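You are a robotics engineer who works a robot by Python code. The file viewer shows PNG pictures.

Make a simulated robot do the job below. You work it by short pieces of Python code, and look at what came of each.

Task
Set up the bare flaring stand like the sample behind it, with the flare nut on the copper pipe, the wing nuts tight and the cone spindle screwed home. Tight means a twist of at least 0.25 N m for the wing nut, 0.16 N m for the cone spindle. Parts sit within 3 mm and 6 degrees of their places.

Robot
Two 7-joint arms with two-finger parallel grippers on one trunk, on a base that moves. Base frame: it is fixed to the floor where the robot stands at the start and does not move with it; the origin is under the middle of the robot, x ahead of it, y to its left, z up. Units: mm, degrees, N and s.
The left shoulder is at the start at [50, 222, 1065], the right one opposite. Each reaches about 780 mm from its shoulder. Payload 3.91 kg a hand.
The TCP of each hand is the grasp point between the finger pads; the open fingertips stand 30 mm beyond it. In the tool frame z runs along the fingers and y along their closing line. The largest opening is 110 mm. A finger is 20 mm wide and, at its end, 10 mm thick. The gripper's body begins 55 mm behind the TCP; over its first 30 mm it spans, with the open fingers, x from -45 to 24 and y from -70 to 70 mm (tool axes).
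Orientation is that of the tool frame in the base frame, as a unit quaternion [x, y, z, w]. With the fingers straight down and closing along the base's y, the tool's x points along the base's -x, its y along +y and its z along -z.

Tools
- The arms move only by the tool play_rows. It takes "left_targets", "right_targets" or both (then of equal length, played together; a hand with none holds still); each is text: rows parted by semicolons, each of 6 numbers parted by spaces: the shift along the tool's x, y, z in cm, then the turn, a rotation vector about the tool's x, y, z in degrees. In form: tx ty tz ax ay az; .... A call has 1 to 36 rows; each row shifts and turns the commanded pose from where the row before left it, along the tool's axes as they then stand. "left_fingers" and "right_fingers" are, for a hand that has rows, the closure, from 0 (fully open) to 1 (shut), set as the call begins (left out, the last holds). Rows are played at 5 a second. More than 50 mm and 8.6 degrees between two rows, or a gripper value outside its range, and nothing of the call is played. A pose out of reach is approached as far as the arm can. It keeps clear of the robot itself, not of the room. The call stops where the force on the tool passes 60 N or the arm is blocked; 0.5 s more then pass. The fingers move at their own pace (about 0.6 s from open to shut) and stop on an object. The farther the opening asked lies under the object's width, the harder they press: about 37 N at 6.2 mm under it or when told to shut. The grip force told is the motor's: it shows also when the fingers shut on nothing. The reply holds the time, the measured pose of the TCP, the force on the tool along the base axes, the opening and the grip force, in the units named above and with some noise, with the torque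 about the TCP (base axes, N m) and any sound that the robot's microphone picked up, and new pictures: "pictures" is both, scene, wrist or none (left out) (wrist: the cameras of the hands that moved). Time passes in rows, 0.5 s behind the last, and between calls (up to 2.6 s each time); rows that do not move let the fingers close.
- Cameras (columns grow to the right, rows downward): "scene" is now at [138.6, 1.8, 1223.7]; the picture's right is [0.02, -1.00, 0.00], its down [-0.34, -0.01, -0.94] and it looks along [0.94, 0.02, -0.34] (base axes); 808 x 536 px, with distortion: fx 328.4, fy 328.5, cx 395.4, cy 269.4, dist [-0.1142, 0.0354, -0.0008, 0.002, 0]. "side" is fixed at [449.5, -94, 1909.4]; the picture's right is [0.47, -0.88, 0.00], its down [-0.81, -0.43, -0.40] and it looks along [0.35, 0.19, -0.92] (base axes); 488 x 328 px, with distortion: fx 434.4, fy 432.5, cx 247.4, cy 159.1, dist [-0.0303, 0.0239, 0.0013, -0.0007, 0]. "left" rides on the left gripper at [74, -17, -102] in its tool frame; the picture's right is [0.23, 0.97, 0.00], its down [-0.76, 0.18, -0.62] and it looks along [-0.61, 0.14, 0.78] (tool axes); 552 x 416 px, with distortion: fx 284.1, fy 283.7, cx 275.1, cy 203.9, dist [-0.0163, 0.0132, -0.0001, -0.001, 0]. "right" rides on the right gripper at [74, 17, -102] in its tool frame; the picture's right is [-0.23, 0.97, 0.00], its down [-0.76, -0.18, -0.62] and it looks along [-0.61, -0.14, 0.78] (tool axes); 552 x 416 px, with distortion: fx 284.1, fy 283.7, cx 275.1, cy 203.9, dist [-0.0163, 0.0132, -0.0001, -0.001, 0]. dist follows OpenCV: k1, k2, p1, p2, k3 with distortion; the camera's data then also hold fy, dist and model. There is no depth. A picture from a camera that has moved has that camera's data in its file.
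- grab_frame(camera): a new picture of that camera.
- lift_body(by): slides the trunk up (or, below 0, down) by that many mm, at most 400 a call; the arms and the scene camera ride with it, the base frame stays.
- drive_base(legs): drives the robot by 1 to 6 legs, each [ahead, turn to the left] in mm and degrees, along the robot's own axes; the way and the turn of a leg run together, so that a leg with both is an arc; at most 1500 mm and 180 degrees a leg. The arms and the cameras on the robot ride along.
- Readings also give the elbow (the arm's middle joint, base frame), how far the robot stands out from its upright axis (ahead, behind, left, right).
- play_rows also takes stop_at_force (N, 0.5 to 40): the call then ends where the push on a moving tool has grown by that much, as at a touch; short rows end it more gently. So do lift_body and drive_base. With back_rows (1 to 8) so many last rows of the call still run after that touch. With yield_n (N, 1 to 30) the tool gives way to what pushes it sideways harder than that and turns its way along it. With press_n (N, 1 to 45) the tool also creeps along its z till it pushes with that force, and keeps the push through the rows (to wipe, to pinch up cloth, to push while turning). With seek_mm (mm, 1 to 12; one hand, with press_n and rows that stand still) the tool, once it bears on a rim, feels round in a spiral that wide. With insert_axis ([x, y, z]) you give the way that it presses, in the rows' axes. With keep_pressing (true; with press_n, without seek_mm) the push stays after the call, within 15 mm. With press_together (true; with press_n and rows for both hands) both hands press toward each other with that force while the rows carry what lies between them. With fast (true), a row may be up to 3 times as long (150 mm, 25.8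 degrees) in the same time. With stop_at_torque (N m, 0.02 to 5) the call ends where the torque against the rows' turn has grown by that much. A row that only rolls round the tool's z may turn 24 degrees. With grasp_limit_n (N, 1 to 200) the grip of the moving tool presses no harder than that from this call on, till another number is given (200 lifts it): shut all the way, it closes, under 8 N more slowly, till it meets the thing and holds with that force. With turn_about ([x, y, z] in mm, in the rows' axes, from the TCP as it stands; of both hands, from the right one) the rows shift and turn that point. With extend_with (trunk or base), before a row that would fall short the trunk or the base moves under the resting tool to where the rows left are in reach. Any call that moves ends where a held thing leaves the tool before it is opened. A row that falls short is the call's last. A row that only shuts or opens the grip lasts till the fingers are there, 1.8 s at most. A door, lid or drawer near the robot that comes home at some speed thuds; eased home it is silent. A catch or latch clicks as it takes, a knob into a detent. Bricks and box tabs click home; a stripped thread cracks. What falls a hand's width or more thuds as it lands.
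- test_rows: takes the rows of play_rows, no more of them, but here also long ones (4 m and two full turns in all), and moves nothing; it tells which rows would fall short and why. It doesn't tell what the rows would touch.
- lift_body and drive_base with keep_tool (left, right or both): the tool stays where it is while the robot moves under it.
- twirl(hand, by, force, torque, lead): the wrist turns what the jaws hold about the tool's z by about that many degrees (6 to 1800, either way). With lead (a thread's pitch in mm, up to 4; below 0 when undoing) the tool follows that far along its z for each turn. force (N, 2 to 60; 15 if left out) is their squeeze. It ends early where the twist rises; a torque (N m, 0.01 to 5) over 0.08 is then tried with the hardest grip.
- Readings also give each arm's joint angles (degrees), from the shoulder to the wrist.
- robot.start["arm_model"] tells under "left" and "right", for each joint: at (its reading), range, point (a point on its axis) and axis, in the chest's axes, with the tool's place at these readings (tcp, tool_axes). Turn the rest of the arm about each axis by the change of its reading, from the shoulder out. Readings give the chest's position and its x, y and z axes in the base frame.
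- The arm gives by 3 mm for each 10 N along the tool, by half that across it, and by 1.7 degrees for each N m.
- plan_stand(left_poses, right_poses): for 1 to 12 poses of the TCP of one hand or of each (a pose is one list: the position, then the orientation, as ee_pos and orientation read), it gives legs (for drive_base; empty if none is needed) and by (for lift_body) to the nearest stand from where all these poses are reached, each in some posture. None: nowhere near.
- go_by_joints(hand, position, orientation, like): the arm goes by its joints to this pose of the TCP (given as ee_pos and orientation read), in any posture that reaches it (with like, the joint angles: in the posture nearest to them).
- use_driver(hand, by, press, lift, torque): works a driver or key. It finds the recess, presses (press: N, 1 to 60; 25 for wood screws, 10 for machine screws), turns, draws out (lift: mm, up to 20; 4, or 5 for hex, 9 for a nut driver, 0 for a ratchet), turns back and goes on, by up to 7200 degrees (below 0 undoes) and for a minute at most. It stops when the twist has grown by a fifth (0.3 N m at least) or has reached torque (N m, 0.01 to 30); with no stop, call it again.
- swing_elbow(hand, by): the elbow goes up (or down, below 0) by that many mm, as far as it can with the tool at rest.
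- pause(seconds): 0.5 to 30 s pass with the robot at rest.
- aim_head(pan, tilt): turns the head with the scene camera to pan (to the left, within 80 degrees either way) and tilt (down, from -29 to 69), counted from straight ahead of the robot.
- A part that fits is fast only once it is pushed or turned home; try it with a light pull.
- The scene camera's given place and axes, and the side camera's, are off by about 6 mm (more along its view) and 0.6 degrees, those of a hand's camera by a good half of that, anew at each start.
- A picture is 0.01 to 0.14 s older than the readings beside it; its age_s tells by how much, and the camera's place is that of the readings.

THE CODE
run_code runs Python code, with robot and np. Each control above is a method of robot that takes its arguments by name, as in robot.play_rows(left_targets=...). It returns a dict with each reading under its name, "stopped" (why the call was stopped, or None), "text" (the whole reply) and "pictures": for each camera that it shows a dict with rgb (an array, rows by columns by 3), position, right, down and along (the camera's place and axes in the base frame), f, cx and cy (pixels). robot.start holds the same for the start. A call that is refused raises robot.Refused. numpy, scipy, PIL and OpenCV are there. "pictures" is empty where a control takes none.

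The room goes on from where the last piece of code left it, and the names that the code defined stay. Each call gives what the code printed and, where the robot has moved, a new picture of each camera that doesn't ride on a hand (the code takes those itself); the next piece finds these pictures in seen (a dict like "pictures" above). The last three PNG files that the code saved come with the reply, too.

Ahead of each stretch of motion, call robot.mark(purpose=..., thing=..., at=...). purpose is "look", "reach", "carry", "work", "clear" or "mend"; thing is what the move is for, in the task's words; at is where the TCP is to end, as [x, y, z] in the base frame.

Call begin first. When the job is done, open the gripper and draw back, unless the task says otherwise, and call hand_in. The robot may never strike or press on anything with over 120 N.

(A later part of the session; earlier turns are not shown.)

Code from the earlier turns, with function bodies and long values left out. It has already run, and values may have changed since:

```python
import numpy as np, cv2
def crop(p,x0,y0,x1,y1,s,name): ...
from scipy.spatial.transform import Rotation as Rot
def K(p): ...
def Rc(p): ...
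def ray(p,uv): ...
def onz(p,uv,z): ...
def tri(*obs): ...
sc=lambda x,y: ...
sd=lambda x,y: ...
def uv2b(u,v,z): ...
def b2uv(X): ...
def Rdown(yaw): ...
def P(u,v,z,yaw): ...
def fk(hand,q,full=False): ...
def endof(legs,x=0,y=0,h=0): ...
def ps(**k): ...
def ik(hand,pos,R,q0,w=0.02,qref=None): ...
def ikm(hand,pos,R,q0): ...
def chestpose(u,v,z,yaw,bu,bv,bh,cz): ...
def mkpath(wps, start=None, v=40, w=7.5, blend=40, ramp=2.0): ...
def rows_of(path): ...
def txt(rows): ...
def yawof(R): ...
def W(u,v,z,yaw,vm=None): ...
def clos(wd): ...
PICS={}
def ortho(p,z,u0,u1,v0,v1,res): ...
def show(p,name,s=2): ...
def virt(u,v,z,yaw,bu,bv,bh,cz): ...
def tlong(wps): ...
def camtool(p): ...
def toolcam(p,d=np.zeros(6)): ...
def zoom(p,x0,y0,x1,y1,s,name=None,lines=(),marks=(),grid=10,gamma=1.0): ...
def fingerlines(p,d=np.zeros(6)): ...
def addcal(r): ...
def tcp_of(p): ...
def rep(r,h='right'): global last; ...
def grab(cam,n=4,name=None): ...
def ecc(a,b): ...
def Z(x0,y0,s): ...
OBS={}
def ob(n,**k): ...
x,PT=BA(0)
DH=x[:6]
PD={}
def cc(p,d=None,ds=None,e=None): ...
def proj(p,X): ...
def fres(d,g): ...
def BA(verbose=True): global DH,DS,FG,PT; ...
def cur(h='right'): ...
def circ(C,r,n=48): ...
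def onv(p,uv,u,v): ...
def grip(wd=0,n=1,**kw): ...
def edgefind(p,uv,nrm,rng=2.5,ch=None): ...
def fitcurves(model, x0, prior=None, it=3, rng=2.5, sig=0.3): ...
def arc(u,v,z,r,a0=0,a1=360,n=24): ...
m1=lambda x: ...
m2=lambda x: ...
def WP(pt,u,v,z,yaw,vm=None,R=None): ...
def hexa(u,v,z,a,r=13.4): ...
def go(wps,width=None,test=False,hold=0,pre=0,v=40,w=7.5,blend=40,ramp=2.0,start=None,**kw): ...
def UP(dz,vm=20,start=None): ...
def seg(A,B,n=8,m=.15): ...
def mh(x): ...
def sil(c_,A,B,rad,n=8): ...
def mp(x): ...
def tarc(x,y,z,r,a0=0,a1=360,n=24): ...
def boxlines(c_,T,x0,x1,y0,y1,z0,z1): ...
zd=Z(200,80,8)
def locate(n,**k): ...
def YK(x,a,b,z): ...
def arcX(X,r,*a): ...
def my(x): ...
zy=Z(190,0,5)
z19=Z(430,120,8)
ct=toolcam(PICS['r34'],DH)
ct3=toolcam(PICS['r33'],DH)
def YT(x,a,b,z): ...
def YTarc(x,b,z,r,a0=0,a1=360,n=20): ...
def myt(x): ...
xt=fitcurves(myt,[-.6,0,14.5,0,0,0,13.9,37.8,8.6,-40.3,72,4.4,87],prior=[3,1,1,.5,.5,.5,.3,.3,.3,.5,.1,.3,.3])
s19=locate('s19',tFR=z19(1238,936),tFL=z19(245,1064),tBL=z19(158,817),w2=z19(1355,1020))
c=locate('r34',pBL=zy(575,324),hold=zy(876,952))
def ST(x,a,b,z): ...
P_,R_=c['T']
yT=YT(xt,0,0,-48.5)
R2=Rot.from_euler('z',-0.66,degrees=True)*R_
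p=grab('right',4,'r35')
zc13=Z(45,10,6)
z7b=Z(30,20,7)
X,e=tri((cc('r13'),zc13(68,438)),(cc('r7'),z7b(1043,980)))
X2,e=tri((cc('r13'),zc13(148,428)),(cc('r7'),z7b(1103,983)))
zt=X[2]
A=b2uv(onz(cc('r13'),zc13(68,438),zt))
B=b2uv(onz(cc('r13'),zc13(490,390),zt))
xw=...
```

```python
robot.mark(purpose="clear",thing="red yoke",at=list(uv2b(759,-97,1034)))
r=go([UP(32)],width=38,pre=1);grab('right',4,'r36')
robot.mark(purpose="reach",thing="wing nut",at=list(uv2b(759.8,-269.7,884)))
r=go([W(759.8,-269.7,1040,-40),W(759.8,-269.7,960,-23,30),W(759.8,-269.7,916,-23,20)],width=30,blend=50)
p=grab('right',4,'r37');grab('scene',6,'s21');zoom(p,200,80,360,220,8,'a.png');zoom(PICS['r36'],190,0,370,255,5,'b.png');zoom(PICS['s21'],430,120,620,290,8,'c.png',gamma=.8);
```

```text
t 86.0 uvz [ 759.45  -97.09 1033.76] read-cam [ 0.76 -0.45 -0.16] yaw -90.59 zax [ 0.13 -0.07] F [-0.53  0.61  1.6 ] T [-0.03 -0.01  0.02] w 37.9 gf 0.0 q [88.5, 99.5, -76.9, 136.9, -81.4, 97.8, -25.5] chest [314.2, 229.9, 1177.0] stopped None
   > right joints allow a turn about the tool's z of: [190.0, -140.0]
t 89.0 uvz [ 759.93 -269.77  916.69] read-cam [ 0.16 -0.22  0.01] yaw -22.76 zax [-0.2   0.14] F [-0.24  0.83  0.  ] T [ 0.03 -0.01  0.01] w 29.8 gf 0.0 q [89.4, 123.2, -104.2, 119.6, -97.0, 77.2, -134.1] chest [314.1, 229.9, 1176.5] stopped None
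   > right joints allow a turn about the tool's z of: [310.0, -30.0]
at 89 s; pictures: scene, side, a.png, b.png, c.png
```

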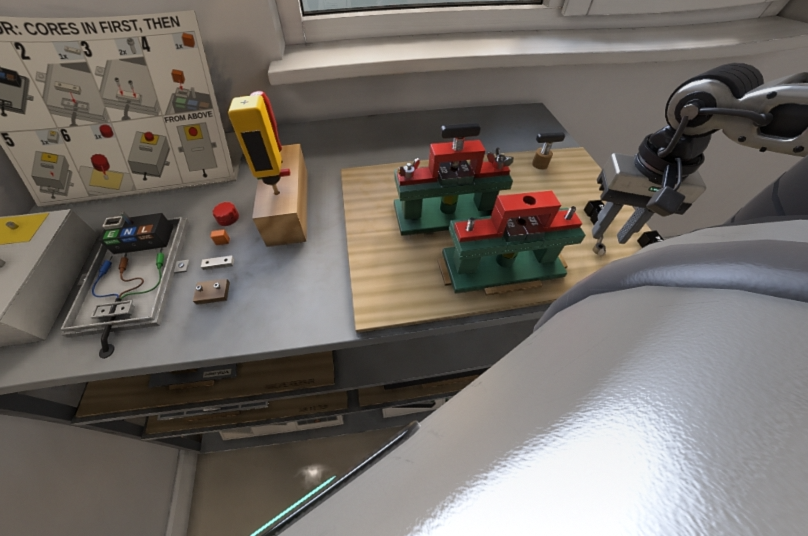

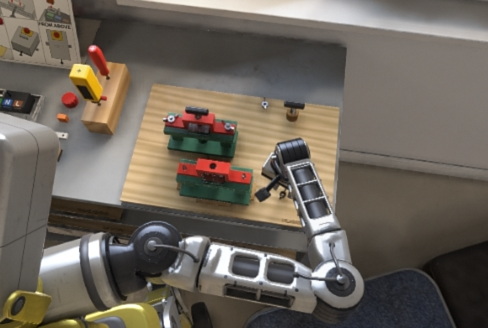

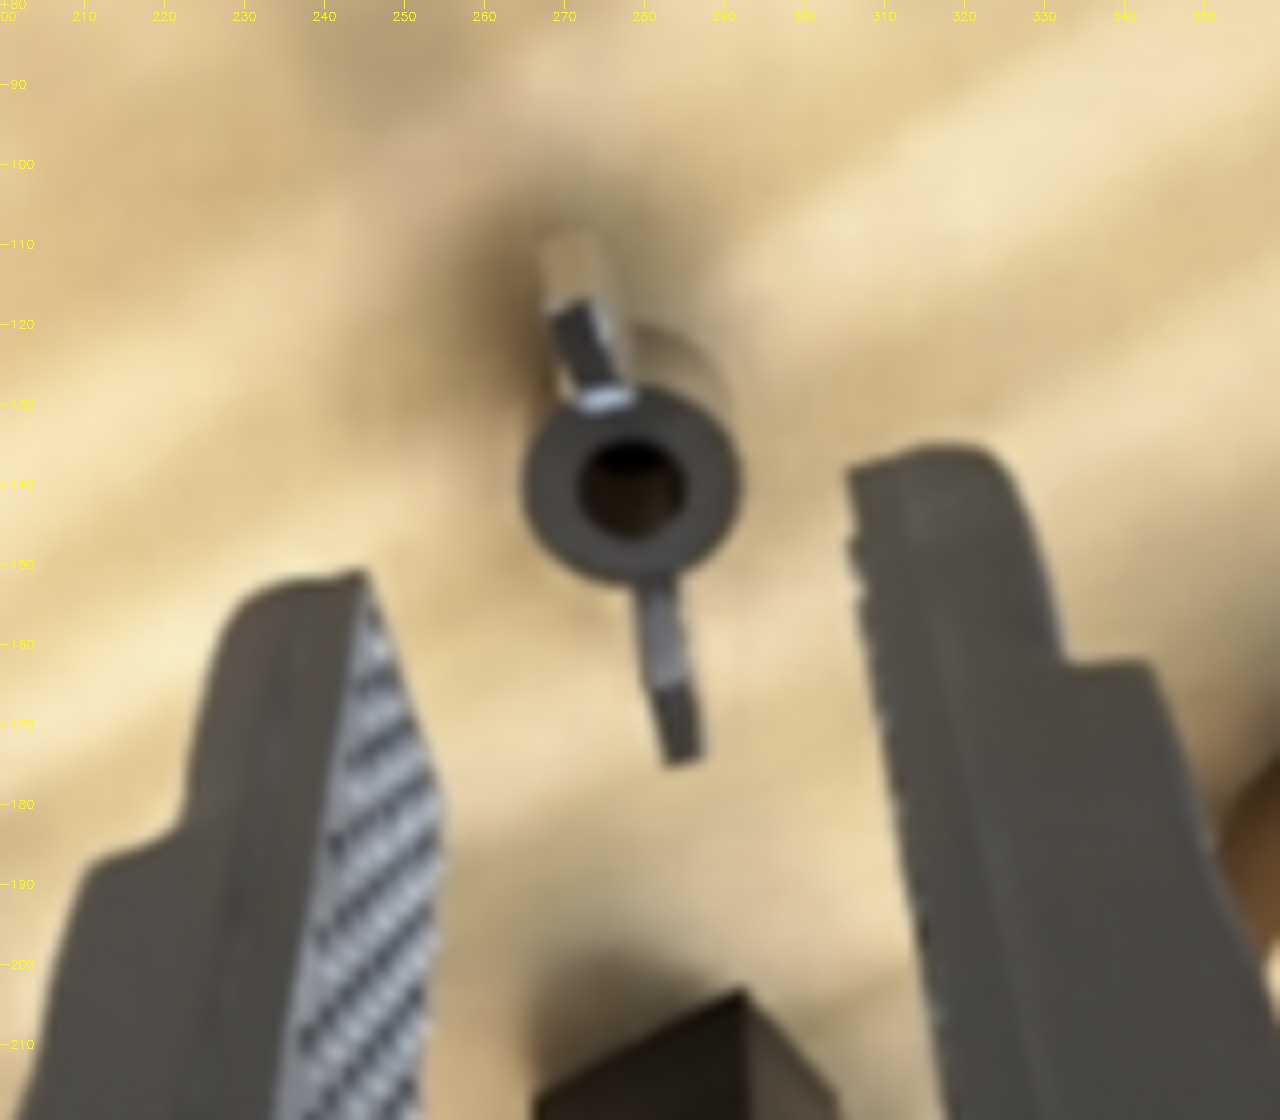

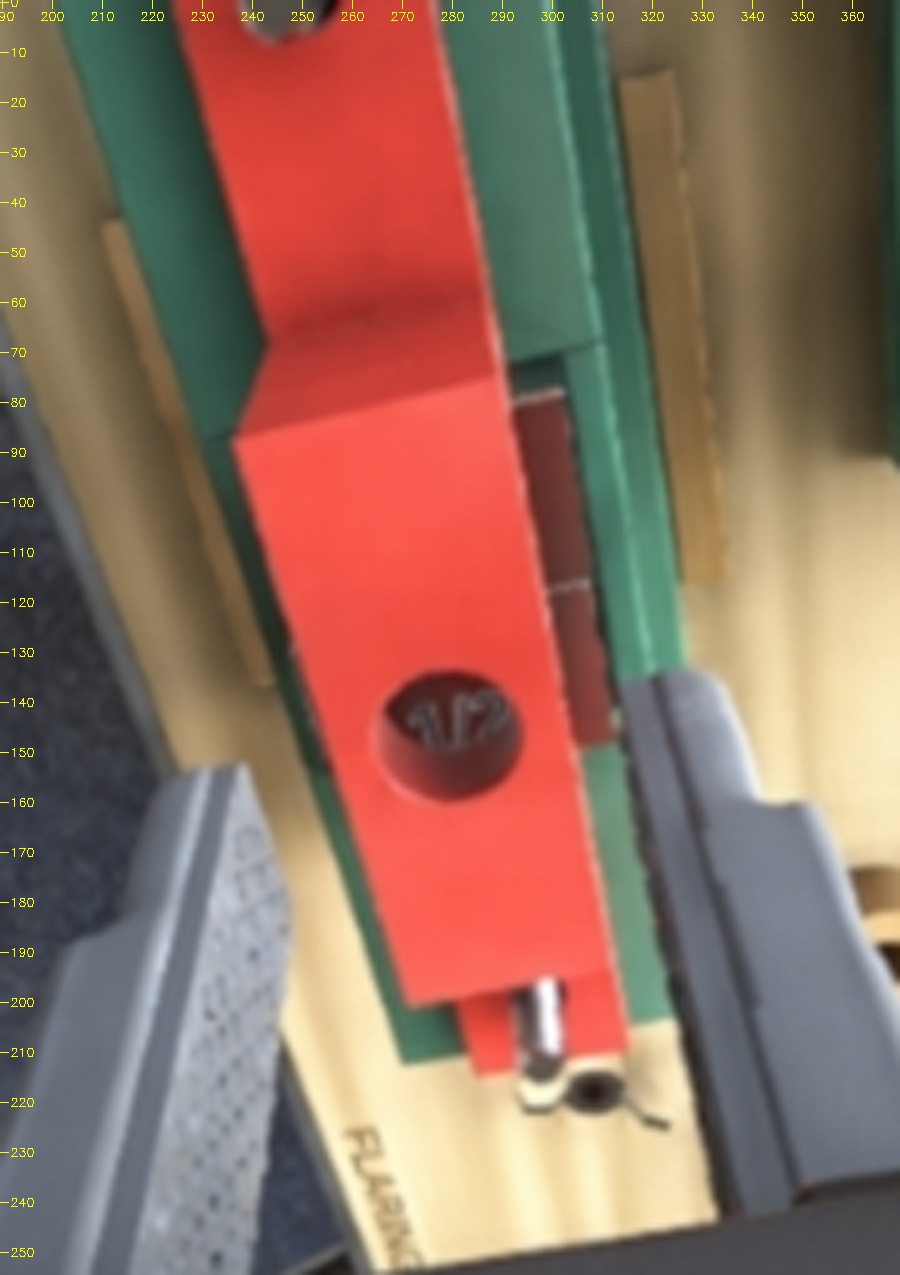

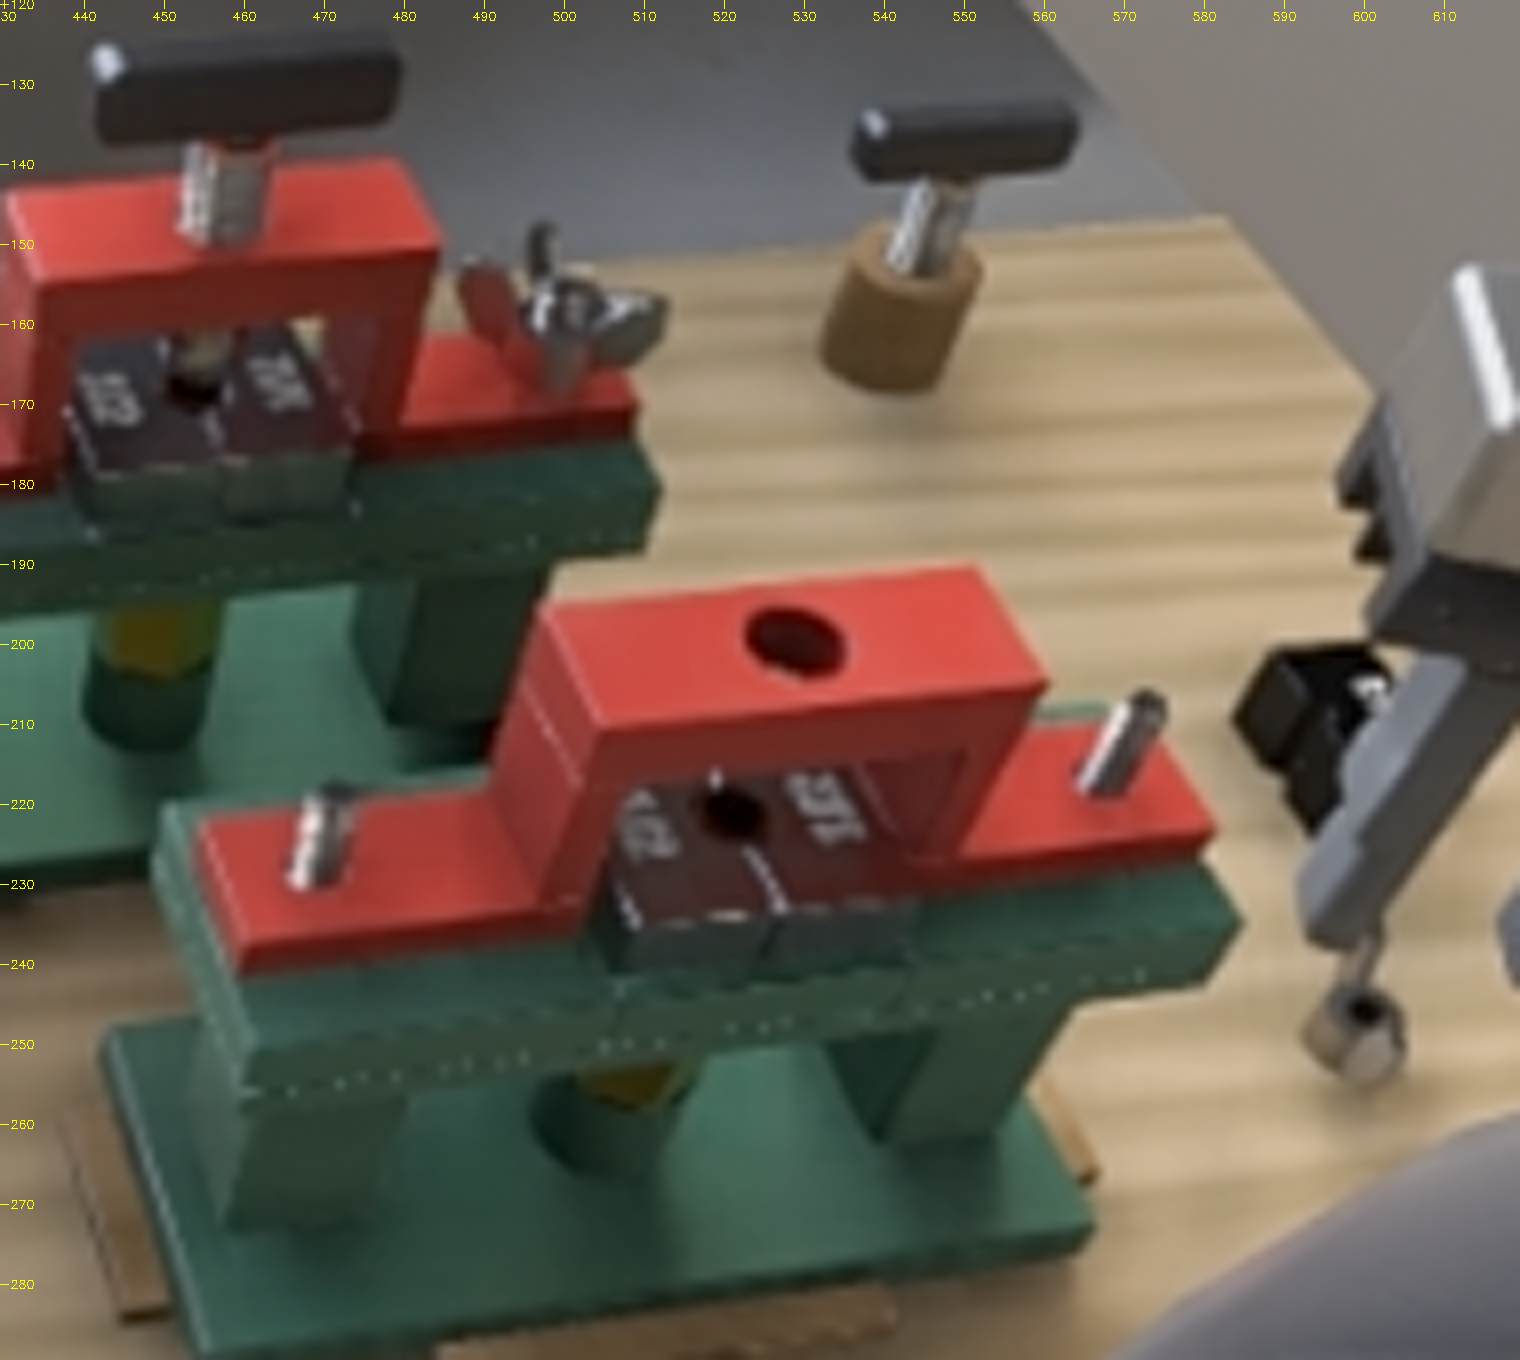

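```python
ob('r37',w2=zd(632,488),kFL=zd(742,990))
ob('r36',pBL=zy(565,353),w2=zy(595,1090),sR=zy(541,1062),tFR=zy(402,1068),YC=zy(449,736),YFL=zy(232,440),YFR=zy(408,1008))
ob('s21',YC=z19(796,642),YFL=z19(601,728),YFR=z19(1051,681),tFR=z19(1246,920),tFL=z19(247,1049),tBL=z19(160,803),w2=z19(1363,1008),sL=z19(337,797),sR=z19(1149,704))
OBS['kFL'].pop('r37')
BA(False)
for a in ['sL','sR','w2','YC','YFL','YFR']: print(a,b2uv(PT[a]))
c=cc('r37');P_,R_=c['T'];print(b2uv(P_),PD['r37'],R_.inv().apply(PT['w2']-P_))
def mw(c_,a0):
    return lambda x:[(c_,arc(*x[:3],4.16)),(c_,arc(*x[:3],8.5,a0+30,a0+150,12)),(c_,arc(*x[:3],8.5,a0+210,a0+330,12))]
xw=fitcurves(mw(c,-23),b2uv(PT['w2']),prior=[9,9,.05]);print(xw,fitcurves.info)
print('hub base',fitcurves(lambda x:[(c,arc(xw[0],xw[1],x[0],8.5,90,135,8))],[851.]))
r=go([W(xw[0],xw[1],903,-23,12),W(xw[0],xw[1],xw[2]+22,-23,10)],start=c['T'],blend=6)
p=grab('right',4,'r38');c=cc('r38');xw2=fitcurves(mw(c,-23),xw,prior=[9,9,.05],rng=4);print(xw2,fitcurves.info,c['T'][1].inv().apply(uv2b(*xw2)-c['T'][0]))
xw3=fitcurves(mw(c,-23),xw2);print(c['T'][1].inv().apply(uv2b(*xw3)-c['T'][0]))
zoom(p,200,100,360,240,8,'a.png',[proj(c,X) for _,X in mw(c,-23)(xw2)]);
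```

```text
cost 159.47352473188926 rms 0.2769490544137769 finger [-0.22  0.43 -0.61  0.29  0.13  0.67 -0.22  0.02  0.06  0.17  0.61 -1.71
  0.24 -0.85  1.07 -0.25 -0.23 -0.18 -0.83  0.48 -0.17  0.05]
[ 2.08 -1.41 -1.23  0.17 -0.17  0.02  3.21  3.9  11.57  0.18 -0.21  0.38
  0.95 -0.17  0.05] [0.31 0.19 0.66 0.07 0.08 0.06 0.87 1.26 0.98 0.13 0.09 0.1  0.14 0.09
 0.49]
sL [758.63 -25.66 965.26]
sR [ 758.5  -169.96  964.81]
w2 [ 760.   -269.71  861.86]
YC [759.63 -98.05 987.11]
YFL [745.74 -59.87 987.51]
YFR [ 745.1 -135.9  987.5]
[ 759.96 -269.57  916.65] [-0.04  0.2  -0.04  0.    0.    0.  ] [-0.33 -0.16 54.79]
[ 760.05 -269.85  861.85] (0.18, [1.0, 1.0, 1.0])
hub base [850.55]
t 90.3 uvz [ 760.14 -268.8   884.82] read-cam [ 0.85 -0.44 -0.42] yaw -22.90 zax [-0.17  0.14] F [-0.85 -0.02 -0.3 ] T [ 0.    0.03 -0.01] w 29.8 gf 0.1 q [89.8, 121.1, -110.9, 117.7, -99.9, 71.6, -133.1] chest [314.4, 229.5, 1176.6] stopped None
   > right joints allow a turn about the tool's z of: [310.0, -40.0]
[ 759.86 -270.27  861.85] (0.19, [1.0, 1.0, 1.0]) [-0.4  -1.48 22.97]
[-0.65 -1.54 23.39]
at 90 s; pictures: scene, side, a.png
```

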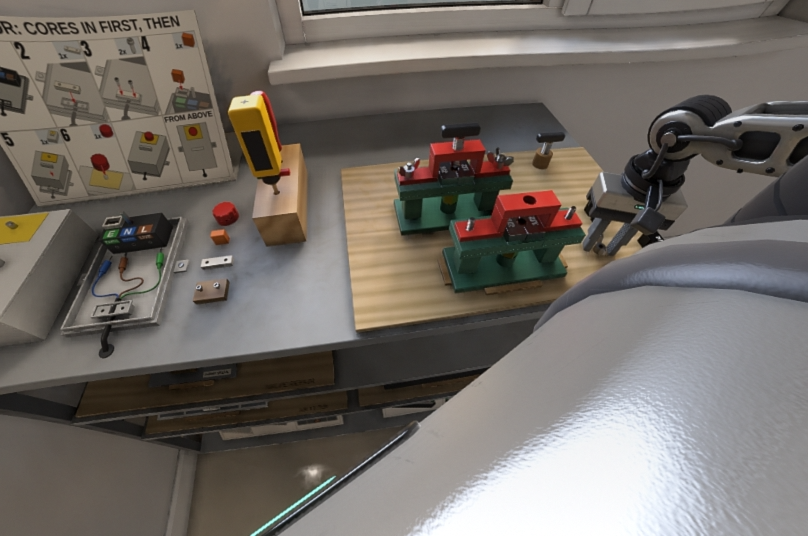

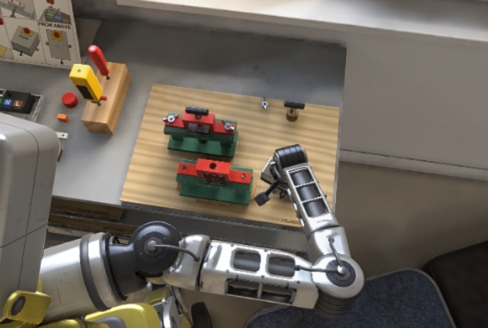

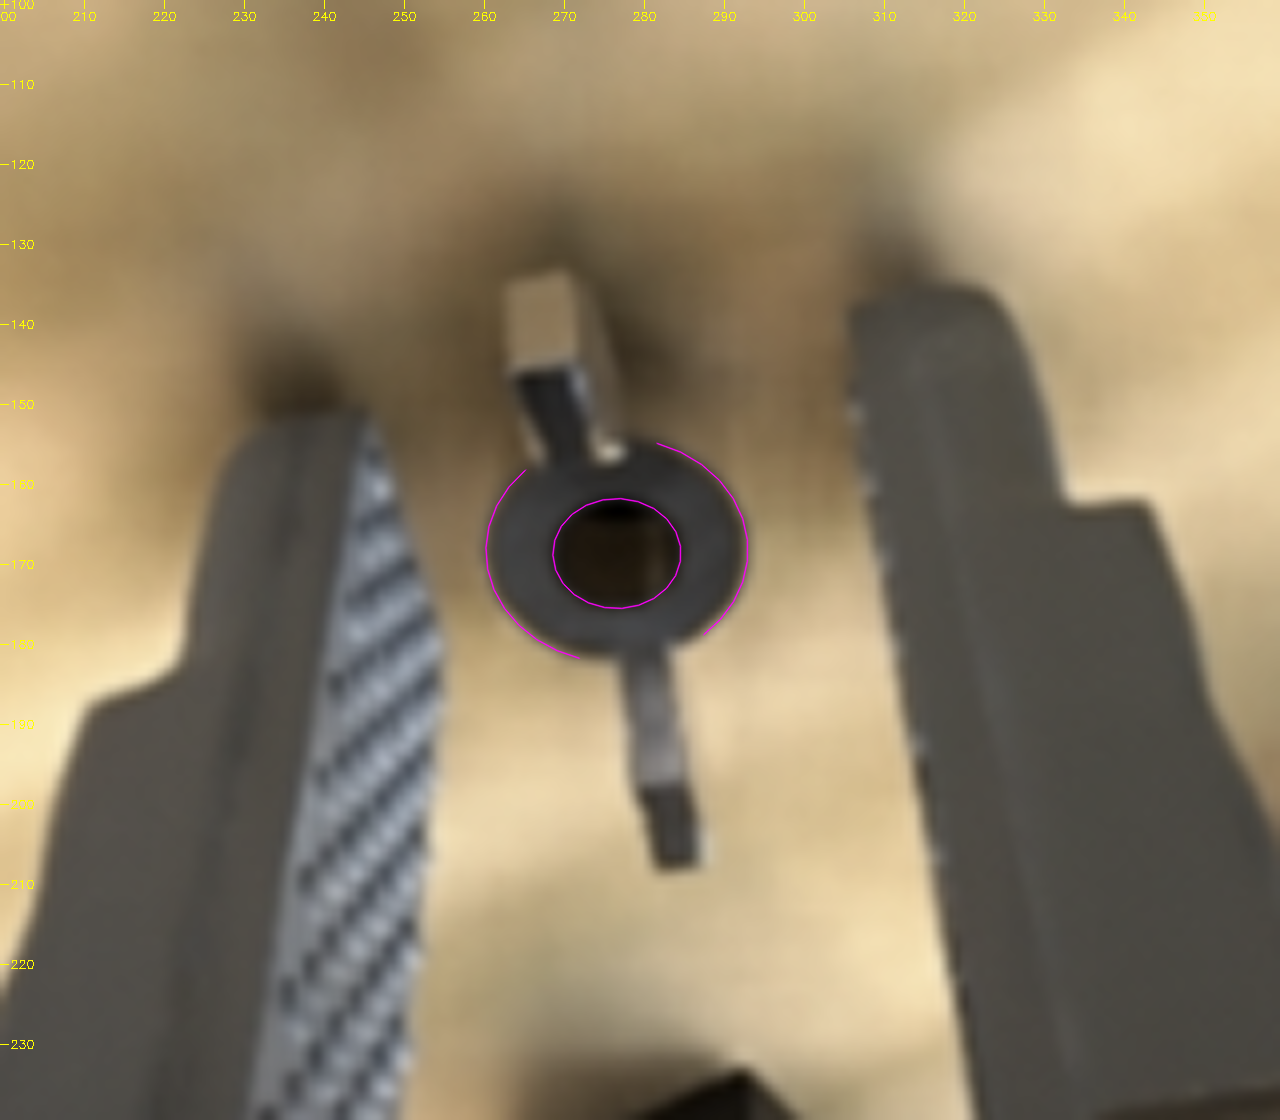

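```python
r=rep(robot.play_rows(right_targets="-0.03 -0.08 0 0 0 0",right_fingers=1));grab('right',3,'r39')
assert 14<r['right_grip_width']<19
robot.mark(purpose="carry",thing="wing nut",at=list(uv2b(758.5,-170,995)))
p0=b2uv(cur()[0])
wps=[W(p0[0],p0[1],915,-23,25),W(p0[0],p0[1],1030,0),W(758.5,-170,1030,24,30),W(758.5,-170,1009,24,12)]
t=go(wps,test=True,blend=35);assert 'every row' in t['text']
r=go(wps,blend=35)
p=grab('right',4,'r40');zoom(p,170,50,430,260,6,'a.png');grab('scene',6,'s22');zoom(PICS['s22'],480,100,670,270,7,'b.png',gamma=.8);
```

```text
t 90.9 uvz [ 760.03 -269.91  884.72] read-cam [ 0.01 -1.11 -0.32] yaw -22.95 zax [0.37 0.01] F [-0.13 -0.38  0.4 ] T [-0.02  0.01  0.03] w 15.7 gf 36.5 q [89.7, 121.6, -110.9, 117.9, -100.3, 71.1, -133.1] chest [314.4, 229.4, 1176.6] stopped None
   > right joints allow a turn about the tool's z of: [310.0, -40.0]
11 every row is in reach
t 93.4 uvz [ 758.85 -169.29 1009.45] read-cam [0.56 0.14 0.35] yaw 23.59 zax [-0.07 -0.08] F [ 0.07  0.51 -0.7 ] T [-0.01 -0.02  0.02] w 15.7 gf 37.1 q [89.6, 113.9, -84.7, 133.3, -86.5, 93.6, -158.1] chest [313.7, 229.0, 1177.8] stopped None
   > right joints allow a turn about the tool's z of: [330.0, -10.0]
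at 93 s; pictures: scene, side, a.png, b.png
```

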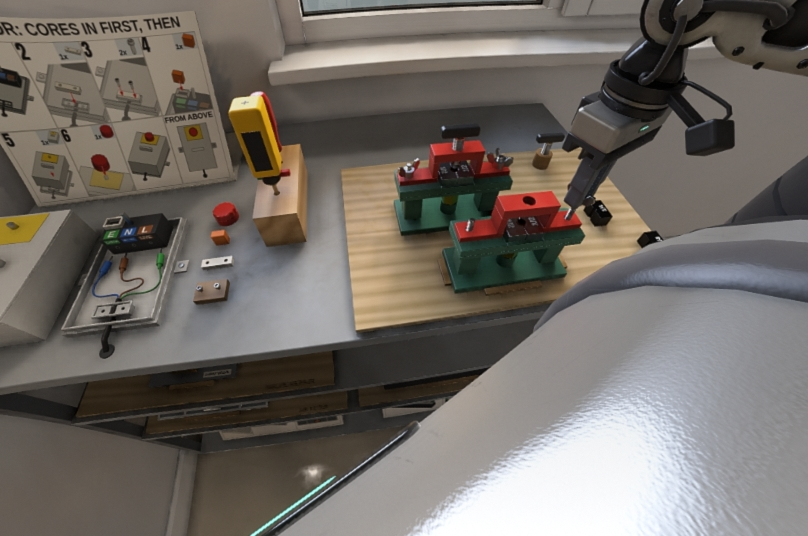

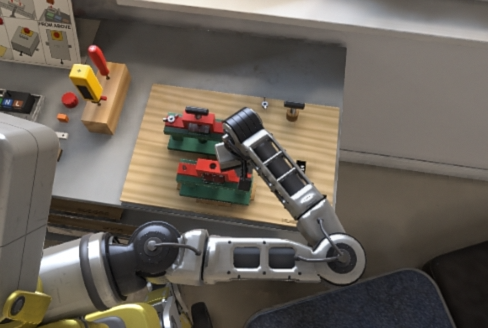

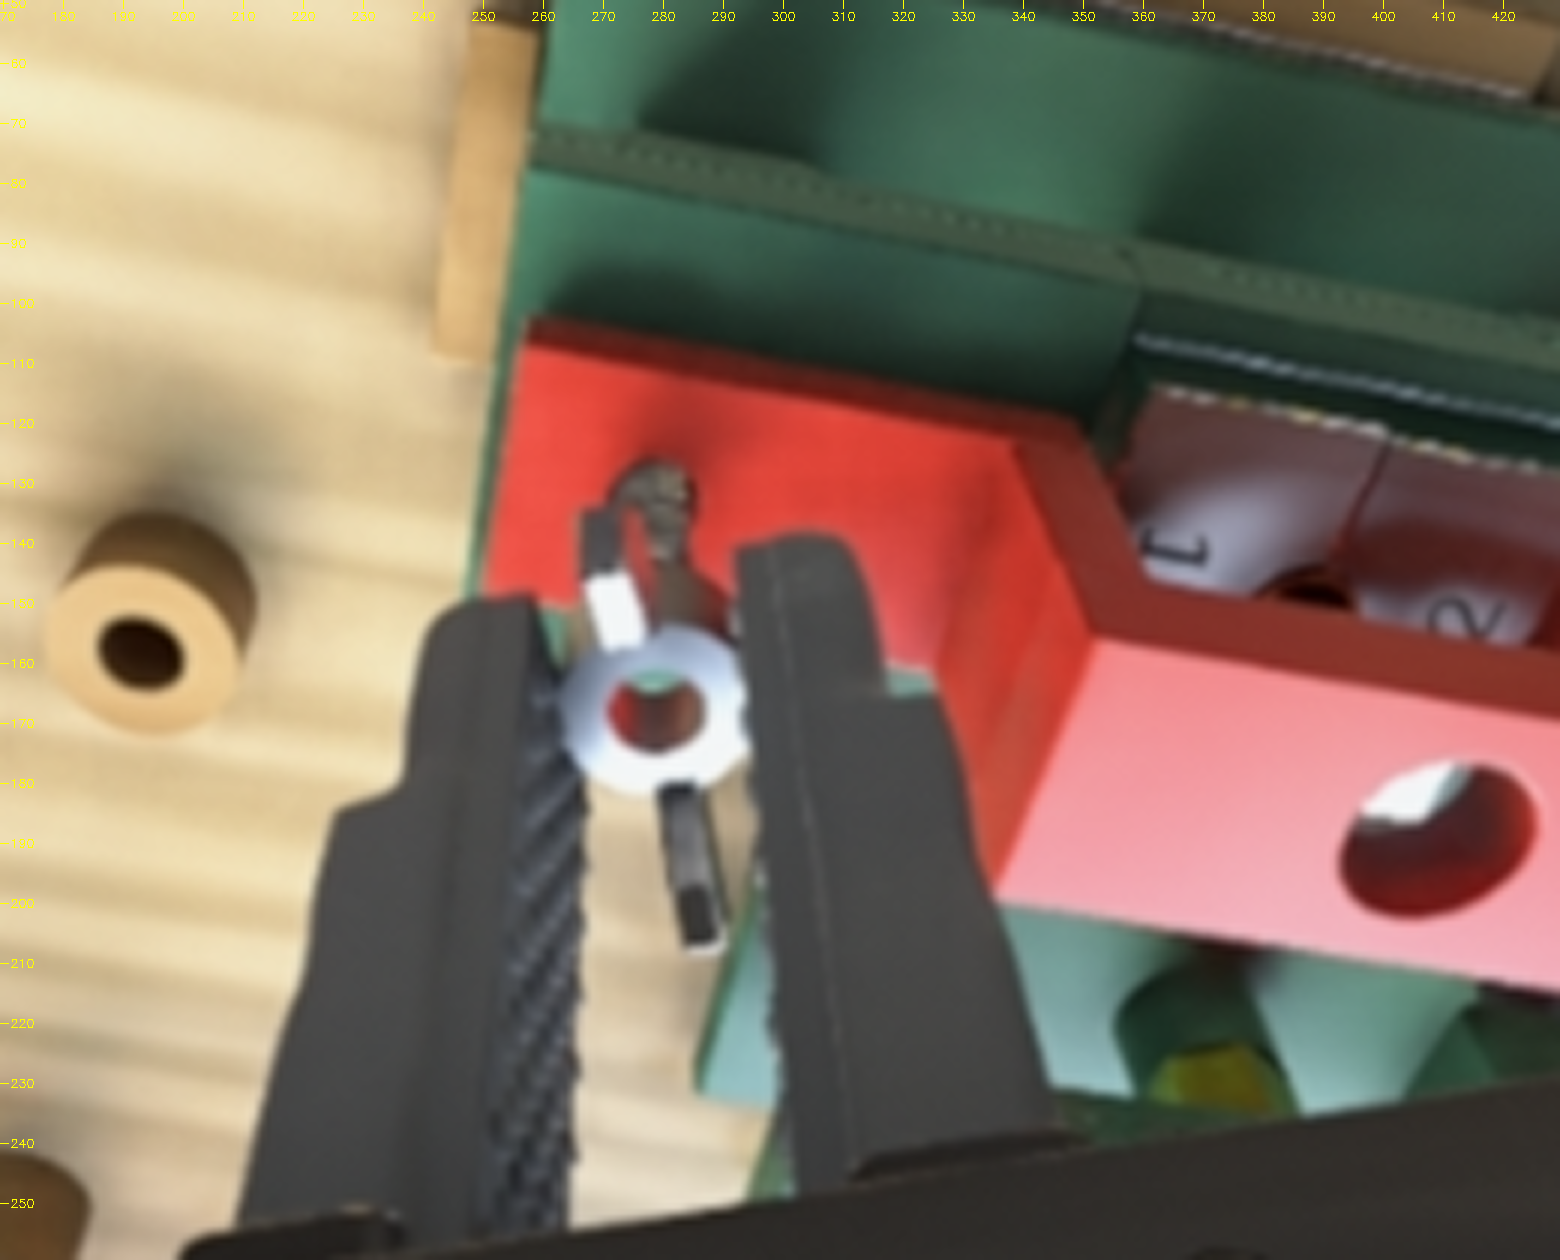

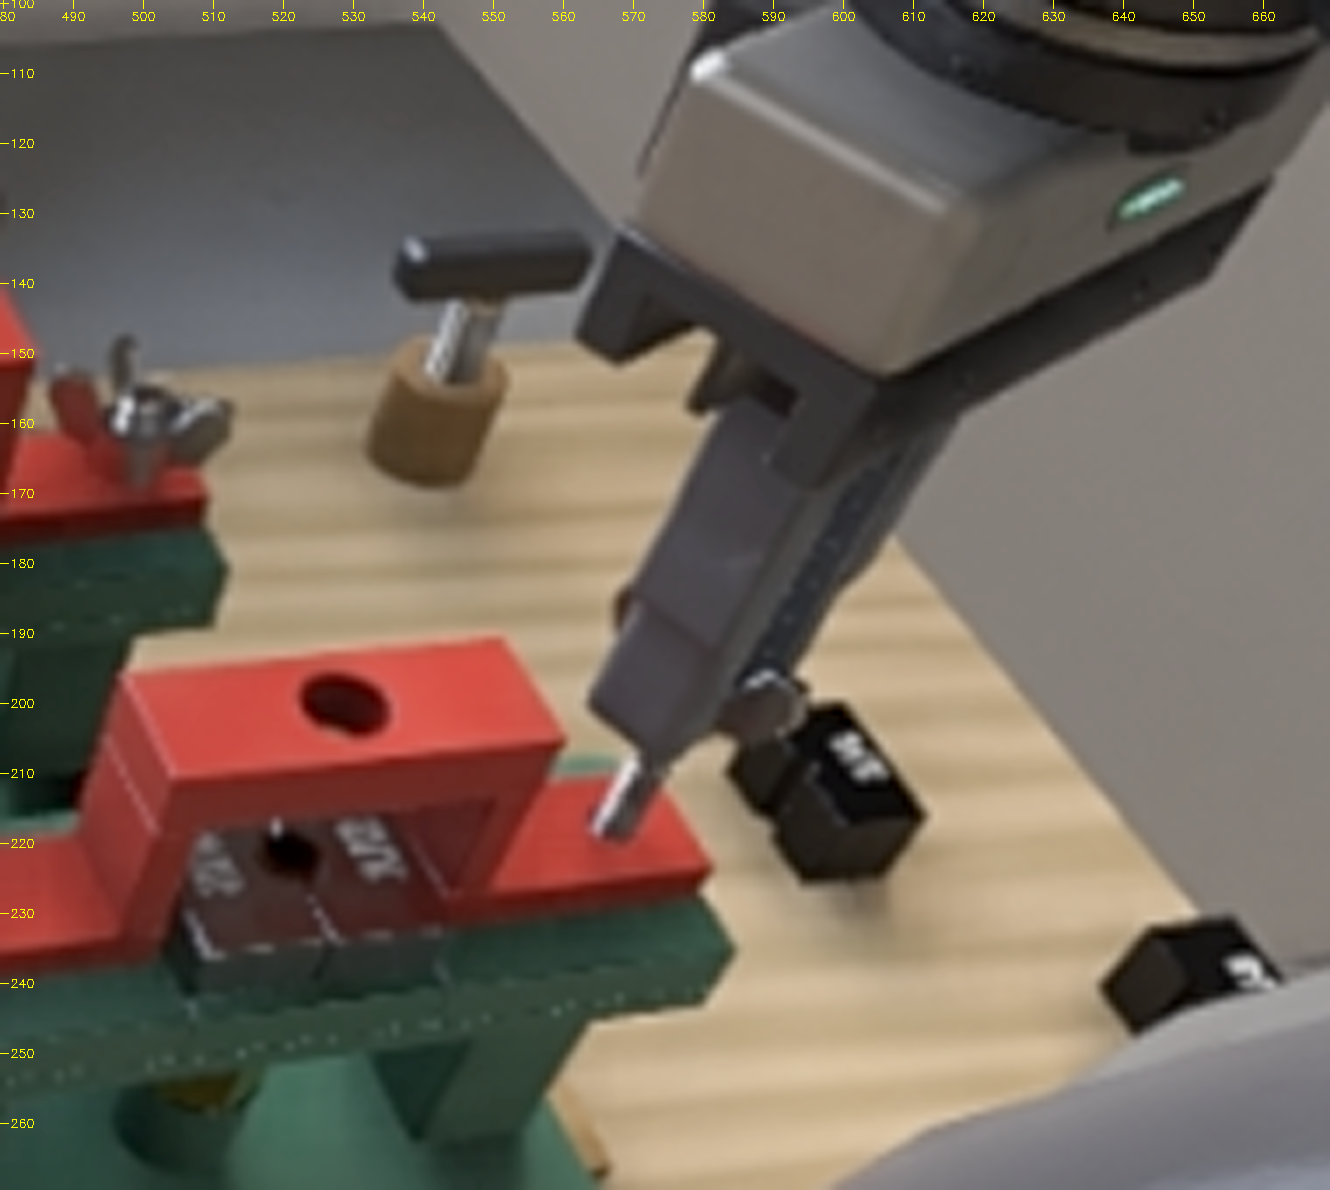

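```python
z40=Z(170,50,6);z22=Z(480,100,7)
ob('r40',tFR=z40(522,163),hold=z40(141,654),YFR=z40(1094,636),YBR=z40(993,900),YC=z40(1438,841),eFR=z40(1141,290),YfFR=z40(523,343))
ob('r36',YBR=zy(615,968),YfFR=zy(476,1080))
ob('s21',YBR=z19(976,565),YfFR=z19(1218,829))
BA(False)
for a in ['sL','sR','YC','YFL','YFR','YBR','YfFR','tFR','tBR','tFL','tBL']: print(a,b2uv(PT[a]))
c=cc('r40');P_,R_=c['T'];print(b2uv(P_),PD['r40'])
def mwt(c_): return lambda x:[(c_,tarc(*x[:3],4.16)),(c_,tarc(*x[:3],8.5,20,60,6)),(c_,tarc(*x[:3],8.5,115,160,6)),(c_,tarc(*x[:3],8.5,200,260,8)),(c_,tarc(*x[:3],8.5,290,335,6))]
for n in ['r39','r40']: print(fitcurves(mwt(toolcam(PICS[n],DH)),[0,0,22.9],prior=[9,9,.05]),fitcurves.info)
# stud axis from its outline in several pictures
def ms(x):
    o=[]
    for n,z0,z1 in [('r7',942,958),('r6',942,960),('r12',942,958),('r22',942,958),('r24',942,958)]: o+=sil(cc(n),uv2b(x[0],x[1],z0),uv2b(x[0],x[1],z1),x[2])
    return o
xs=fitcurves(ms,[758.5,-170,4]);print('stud',xs,fitcurves.info)
zoom(c,250,110,310,170,16,'a.png',[proj(c,arc(758.5,-170,946,4)),proj(c,arc(758.5,-170,965,4))],gamma=.7);
```

```text
cost 164.24930352943693 rms 0.2747594281733216 finger [-0.23  0.4  -0.61  0.3   0.07  0.63 -0.34  0.01 -0.02  0.21  0.62 -1.78
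  0.23 -0.87  1.23 -0.2  -0.19 -0.14 -0.76  0.45 -0.17  0.04]
[ 2.06 -1.51 -1.03  0.13 -0.2   0.01  3.12  4.03 11.63  0.18 -0.19  0.37
  0.91 -0.17  0.04] [0.29 0.18 0.63 0.06 0.08 0.06 0.86 1.19 0.97 0.12 0.09 0.09 0.13 0.09
 0.49]
sL [758.62 -25.72 965.2 ]
sR [ 758.48 -170.03  964.75]
YC [759.4  -97.65 987.59]
YFL [745.65 -59.77 987.76]
YFR [ 745.03 -135.6   987.78]
YBR [ 772.94 -135.38  987.93]
YfFR [ 744.51 -185.4   946.86]
tFR [ 730.73 -187.98  936.92]
tBR [ 786.03 -188.31  936.31]
tFL [731.32  -8.01 937.15]
tBL [786.97  -8.15 937.18]
[ 759.56 -169.42 1008.97] [ 0.71  0.12 -0.48  0.02  0.02  0.  ]
[-0.31 -0.21 22.9 ] (0.28, [1.0, 0.83, 0.67, 1.0, 0.83])
[-0.41 -0.12 22.89] (0.36, [0.96, 1.0, 0.83, 1.0, 1.0])
stud [ 758.56 -170.04    3.33] (0.56, [1.0, 0.62, 0.0, 1.0, 1.0, 1.0, 0.88, 1.0, 1.0, 1.0])
at 93 s; pictures: a.png
```

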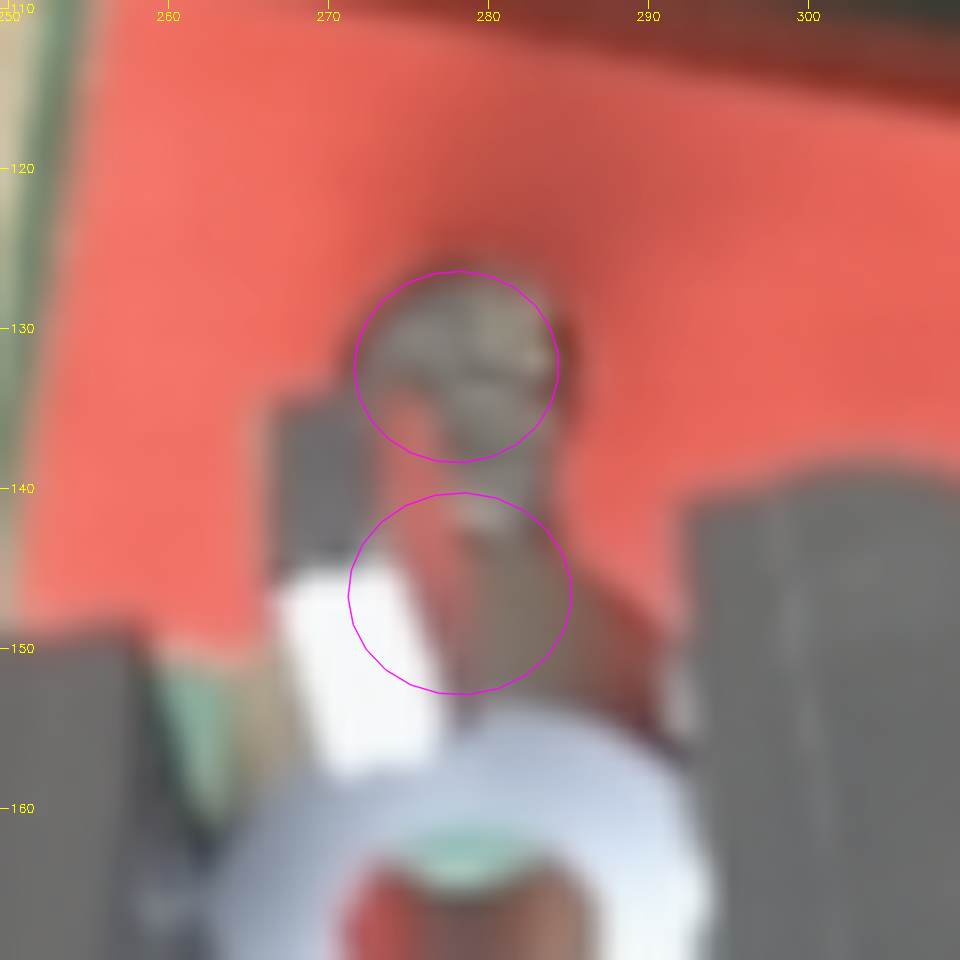

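```python
wT=np.array([-0.35,0,34.2])
r=go([WP(wT,758.5,-170.05,969,24,3),WP(wT,758.5,-170.05,946,24,2.5)],start=c['T'],stop_at_force=3.5,ramp=1,blend=1.5)
p=grab('right',4,'r41');zoom(p,170,50,430,260,6,'a.png');grab('scene',6,'s23');zoom(PICS['s23'],520,150,620,250,10,'b.png',gamma=.8);
```

```text
t 96.2 uvz [ 757.76 -171.2   984.86] read-cam [0.37 0.16 0.24] yaw 24.14 zax [-0.14  0.12] F [0.32 0.31 0.4 ] T [ 0.08 -0.05  0.  ] w 15.7 gf 36.9 q [87.3, 114.3, -88.8, 133.6, -90.0, 88.3, -158.9] chest [313.7, 229.1, 1177.8] stopped stopped in row 11 (right hand): the force on the tool changed by as much as was asked; the commanded pose now lies on the row's line, as far along as the tool got
   > right joints allow a turn about the tool's z of: [330.0, -10.0]
   > stopped in row 11 (right hand): the force on the tool changed by as much as was asked; the commanded pose now lies on the row's line, as far along as the tool got
at 96 s; pictures: scene, side, a.png, b.png
```

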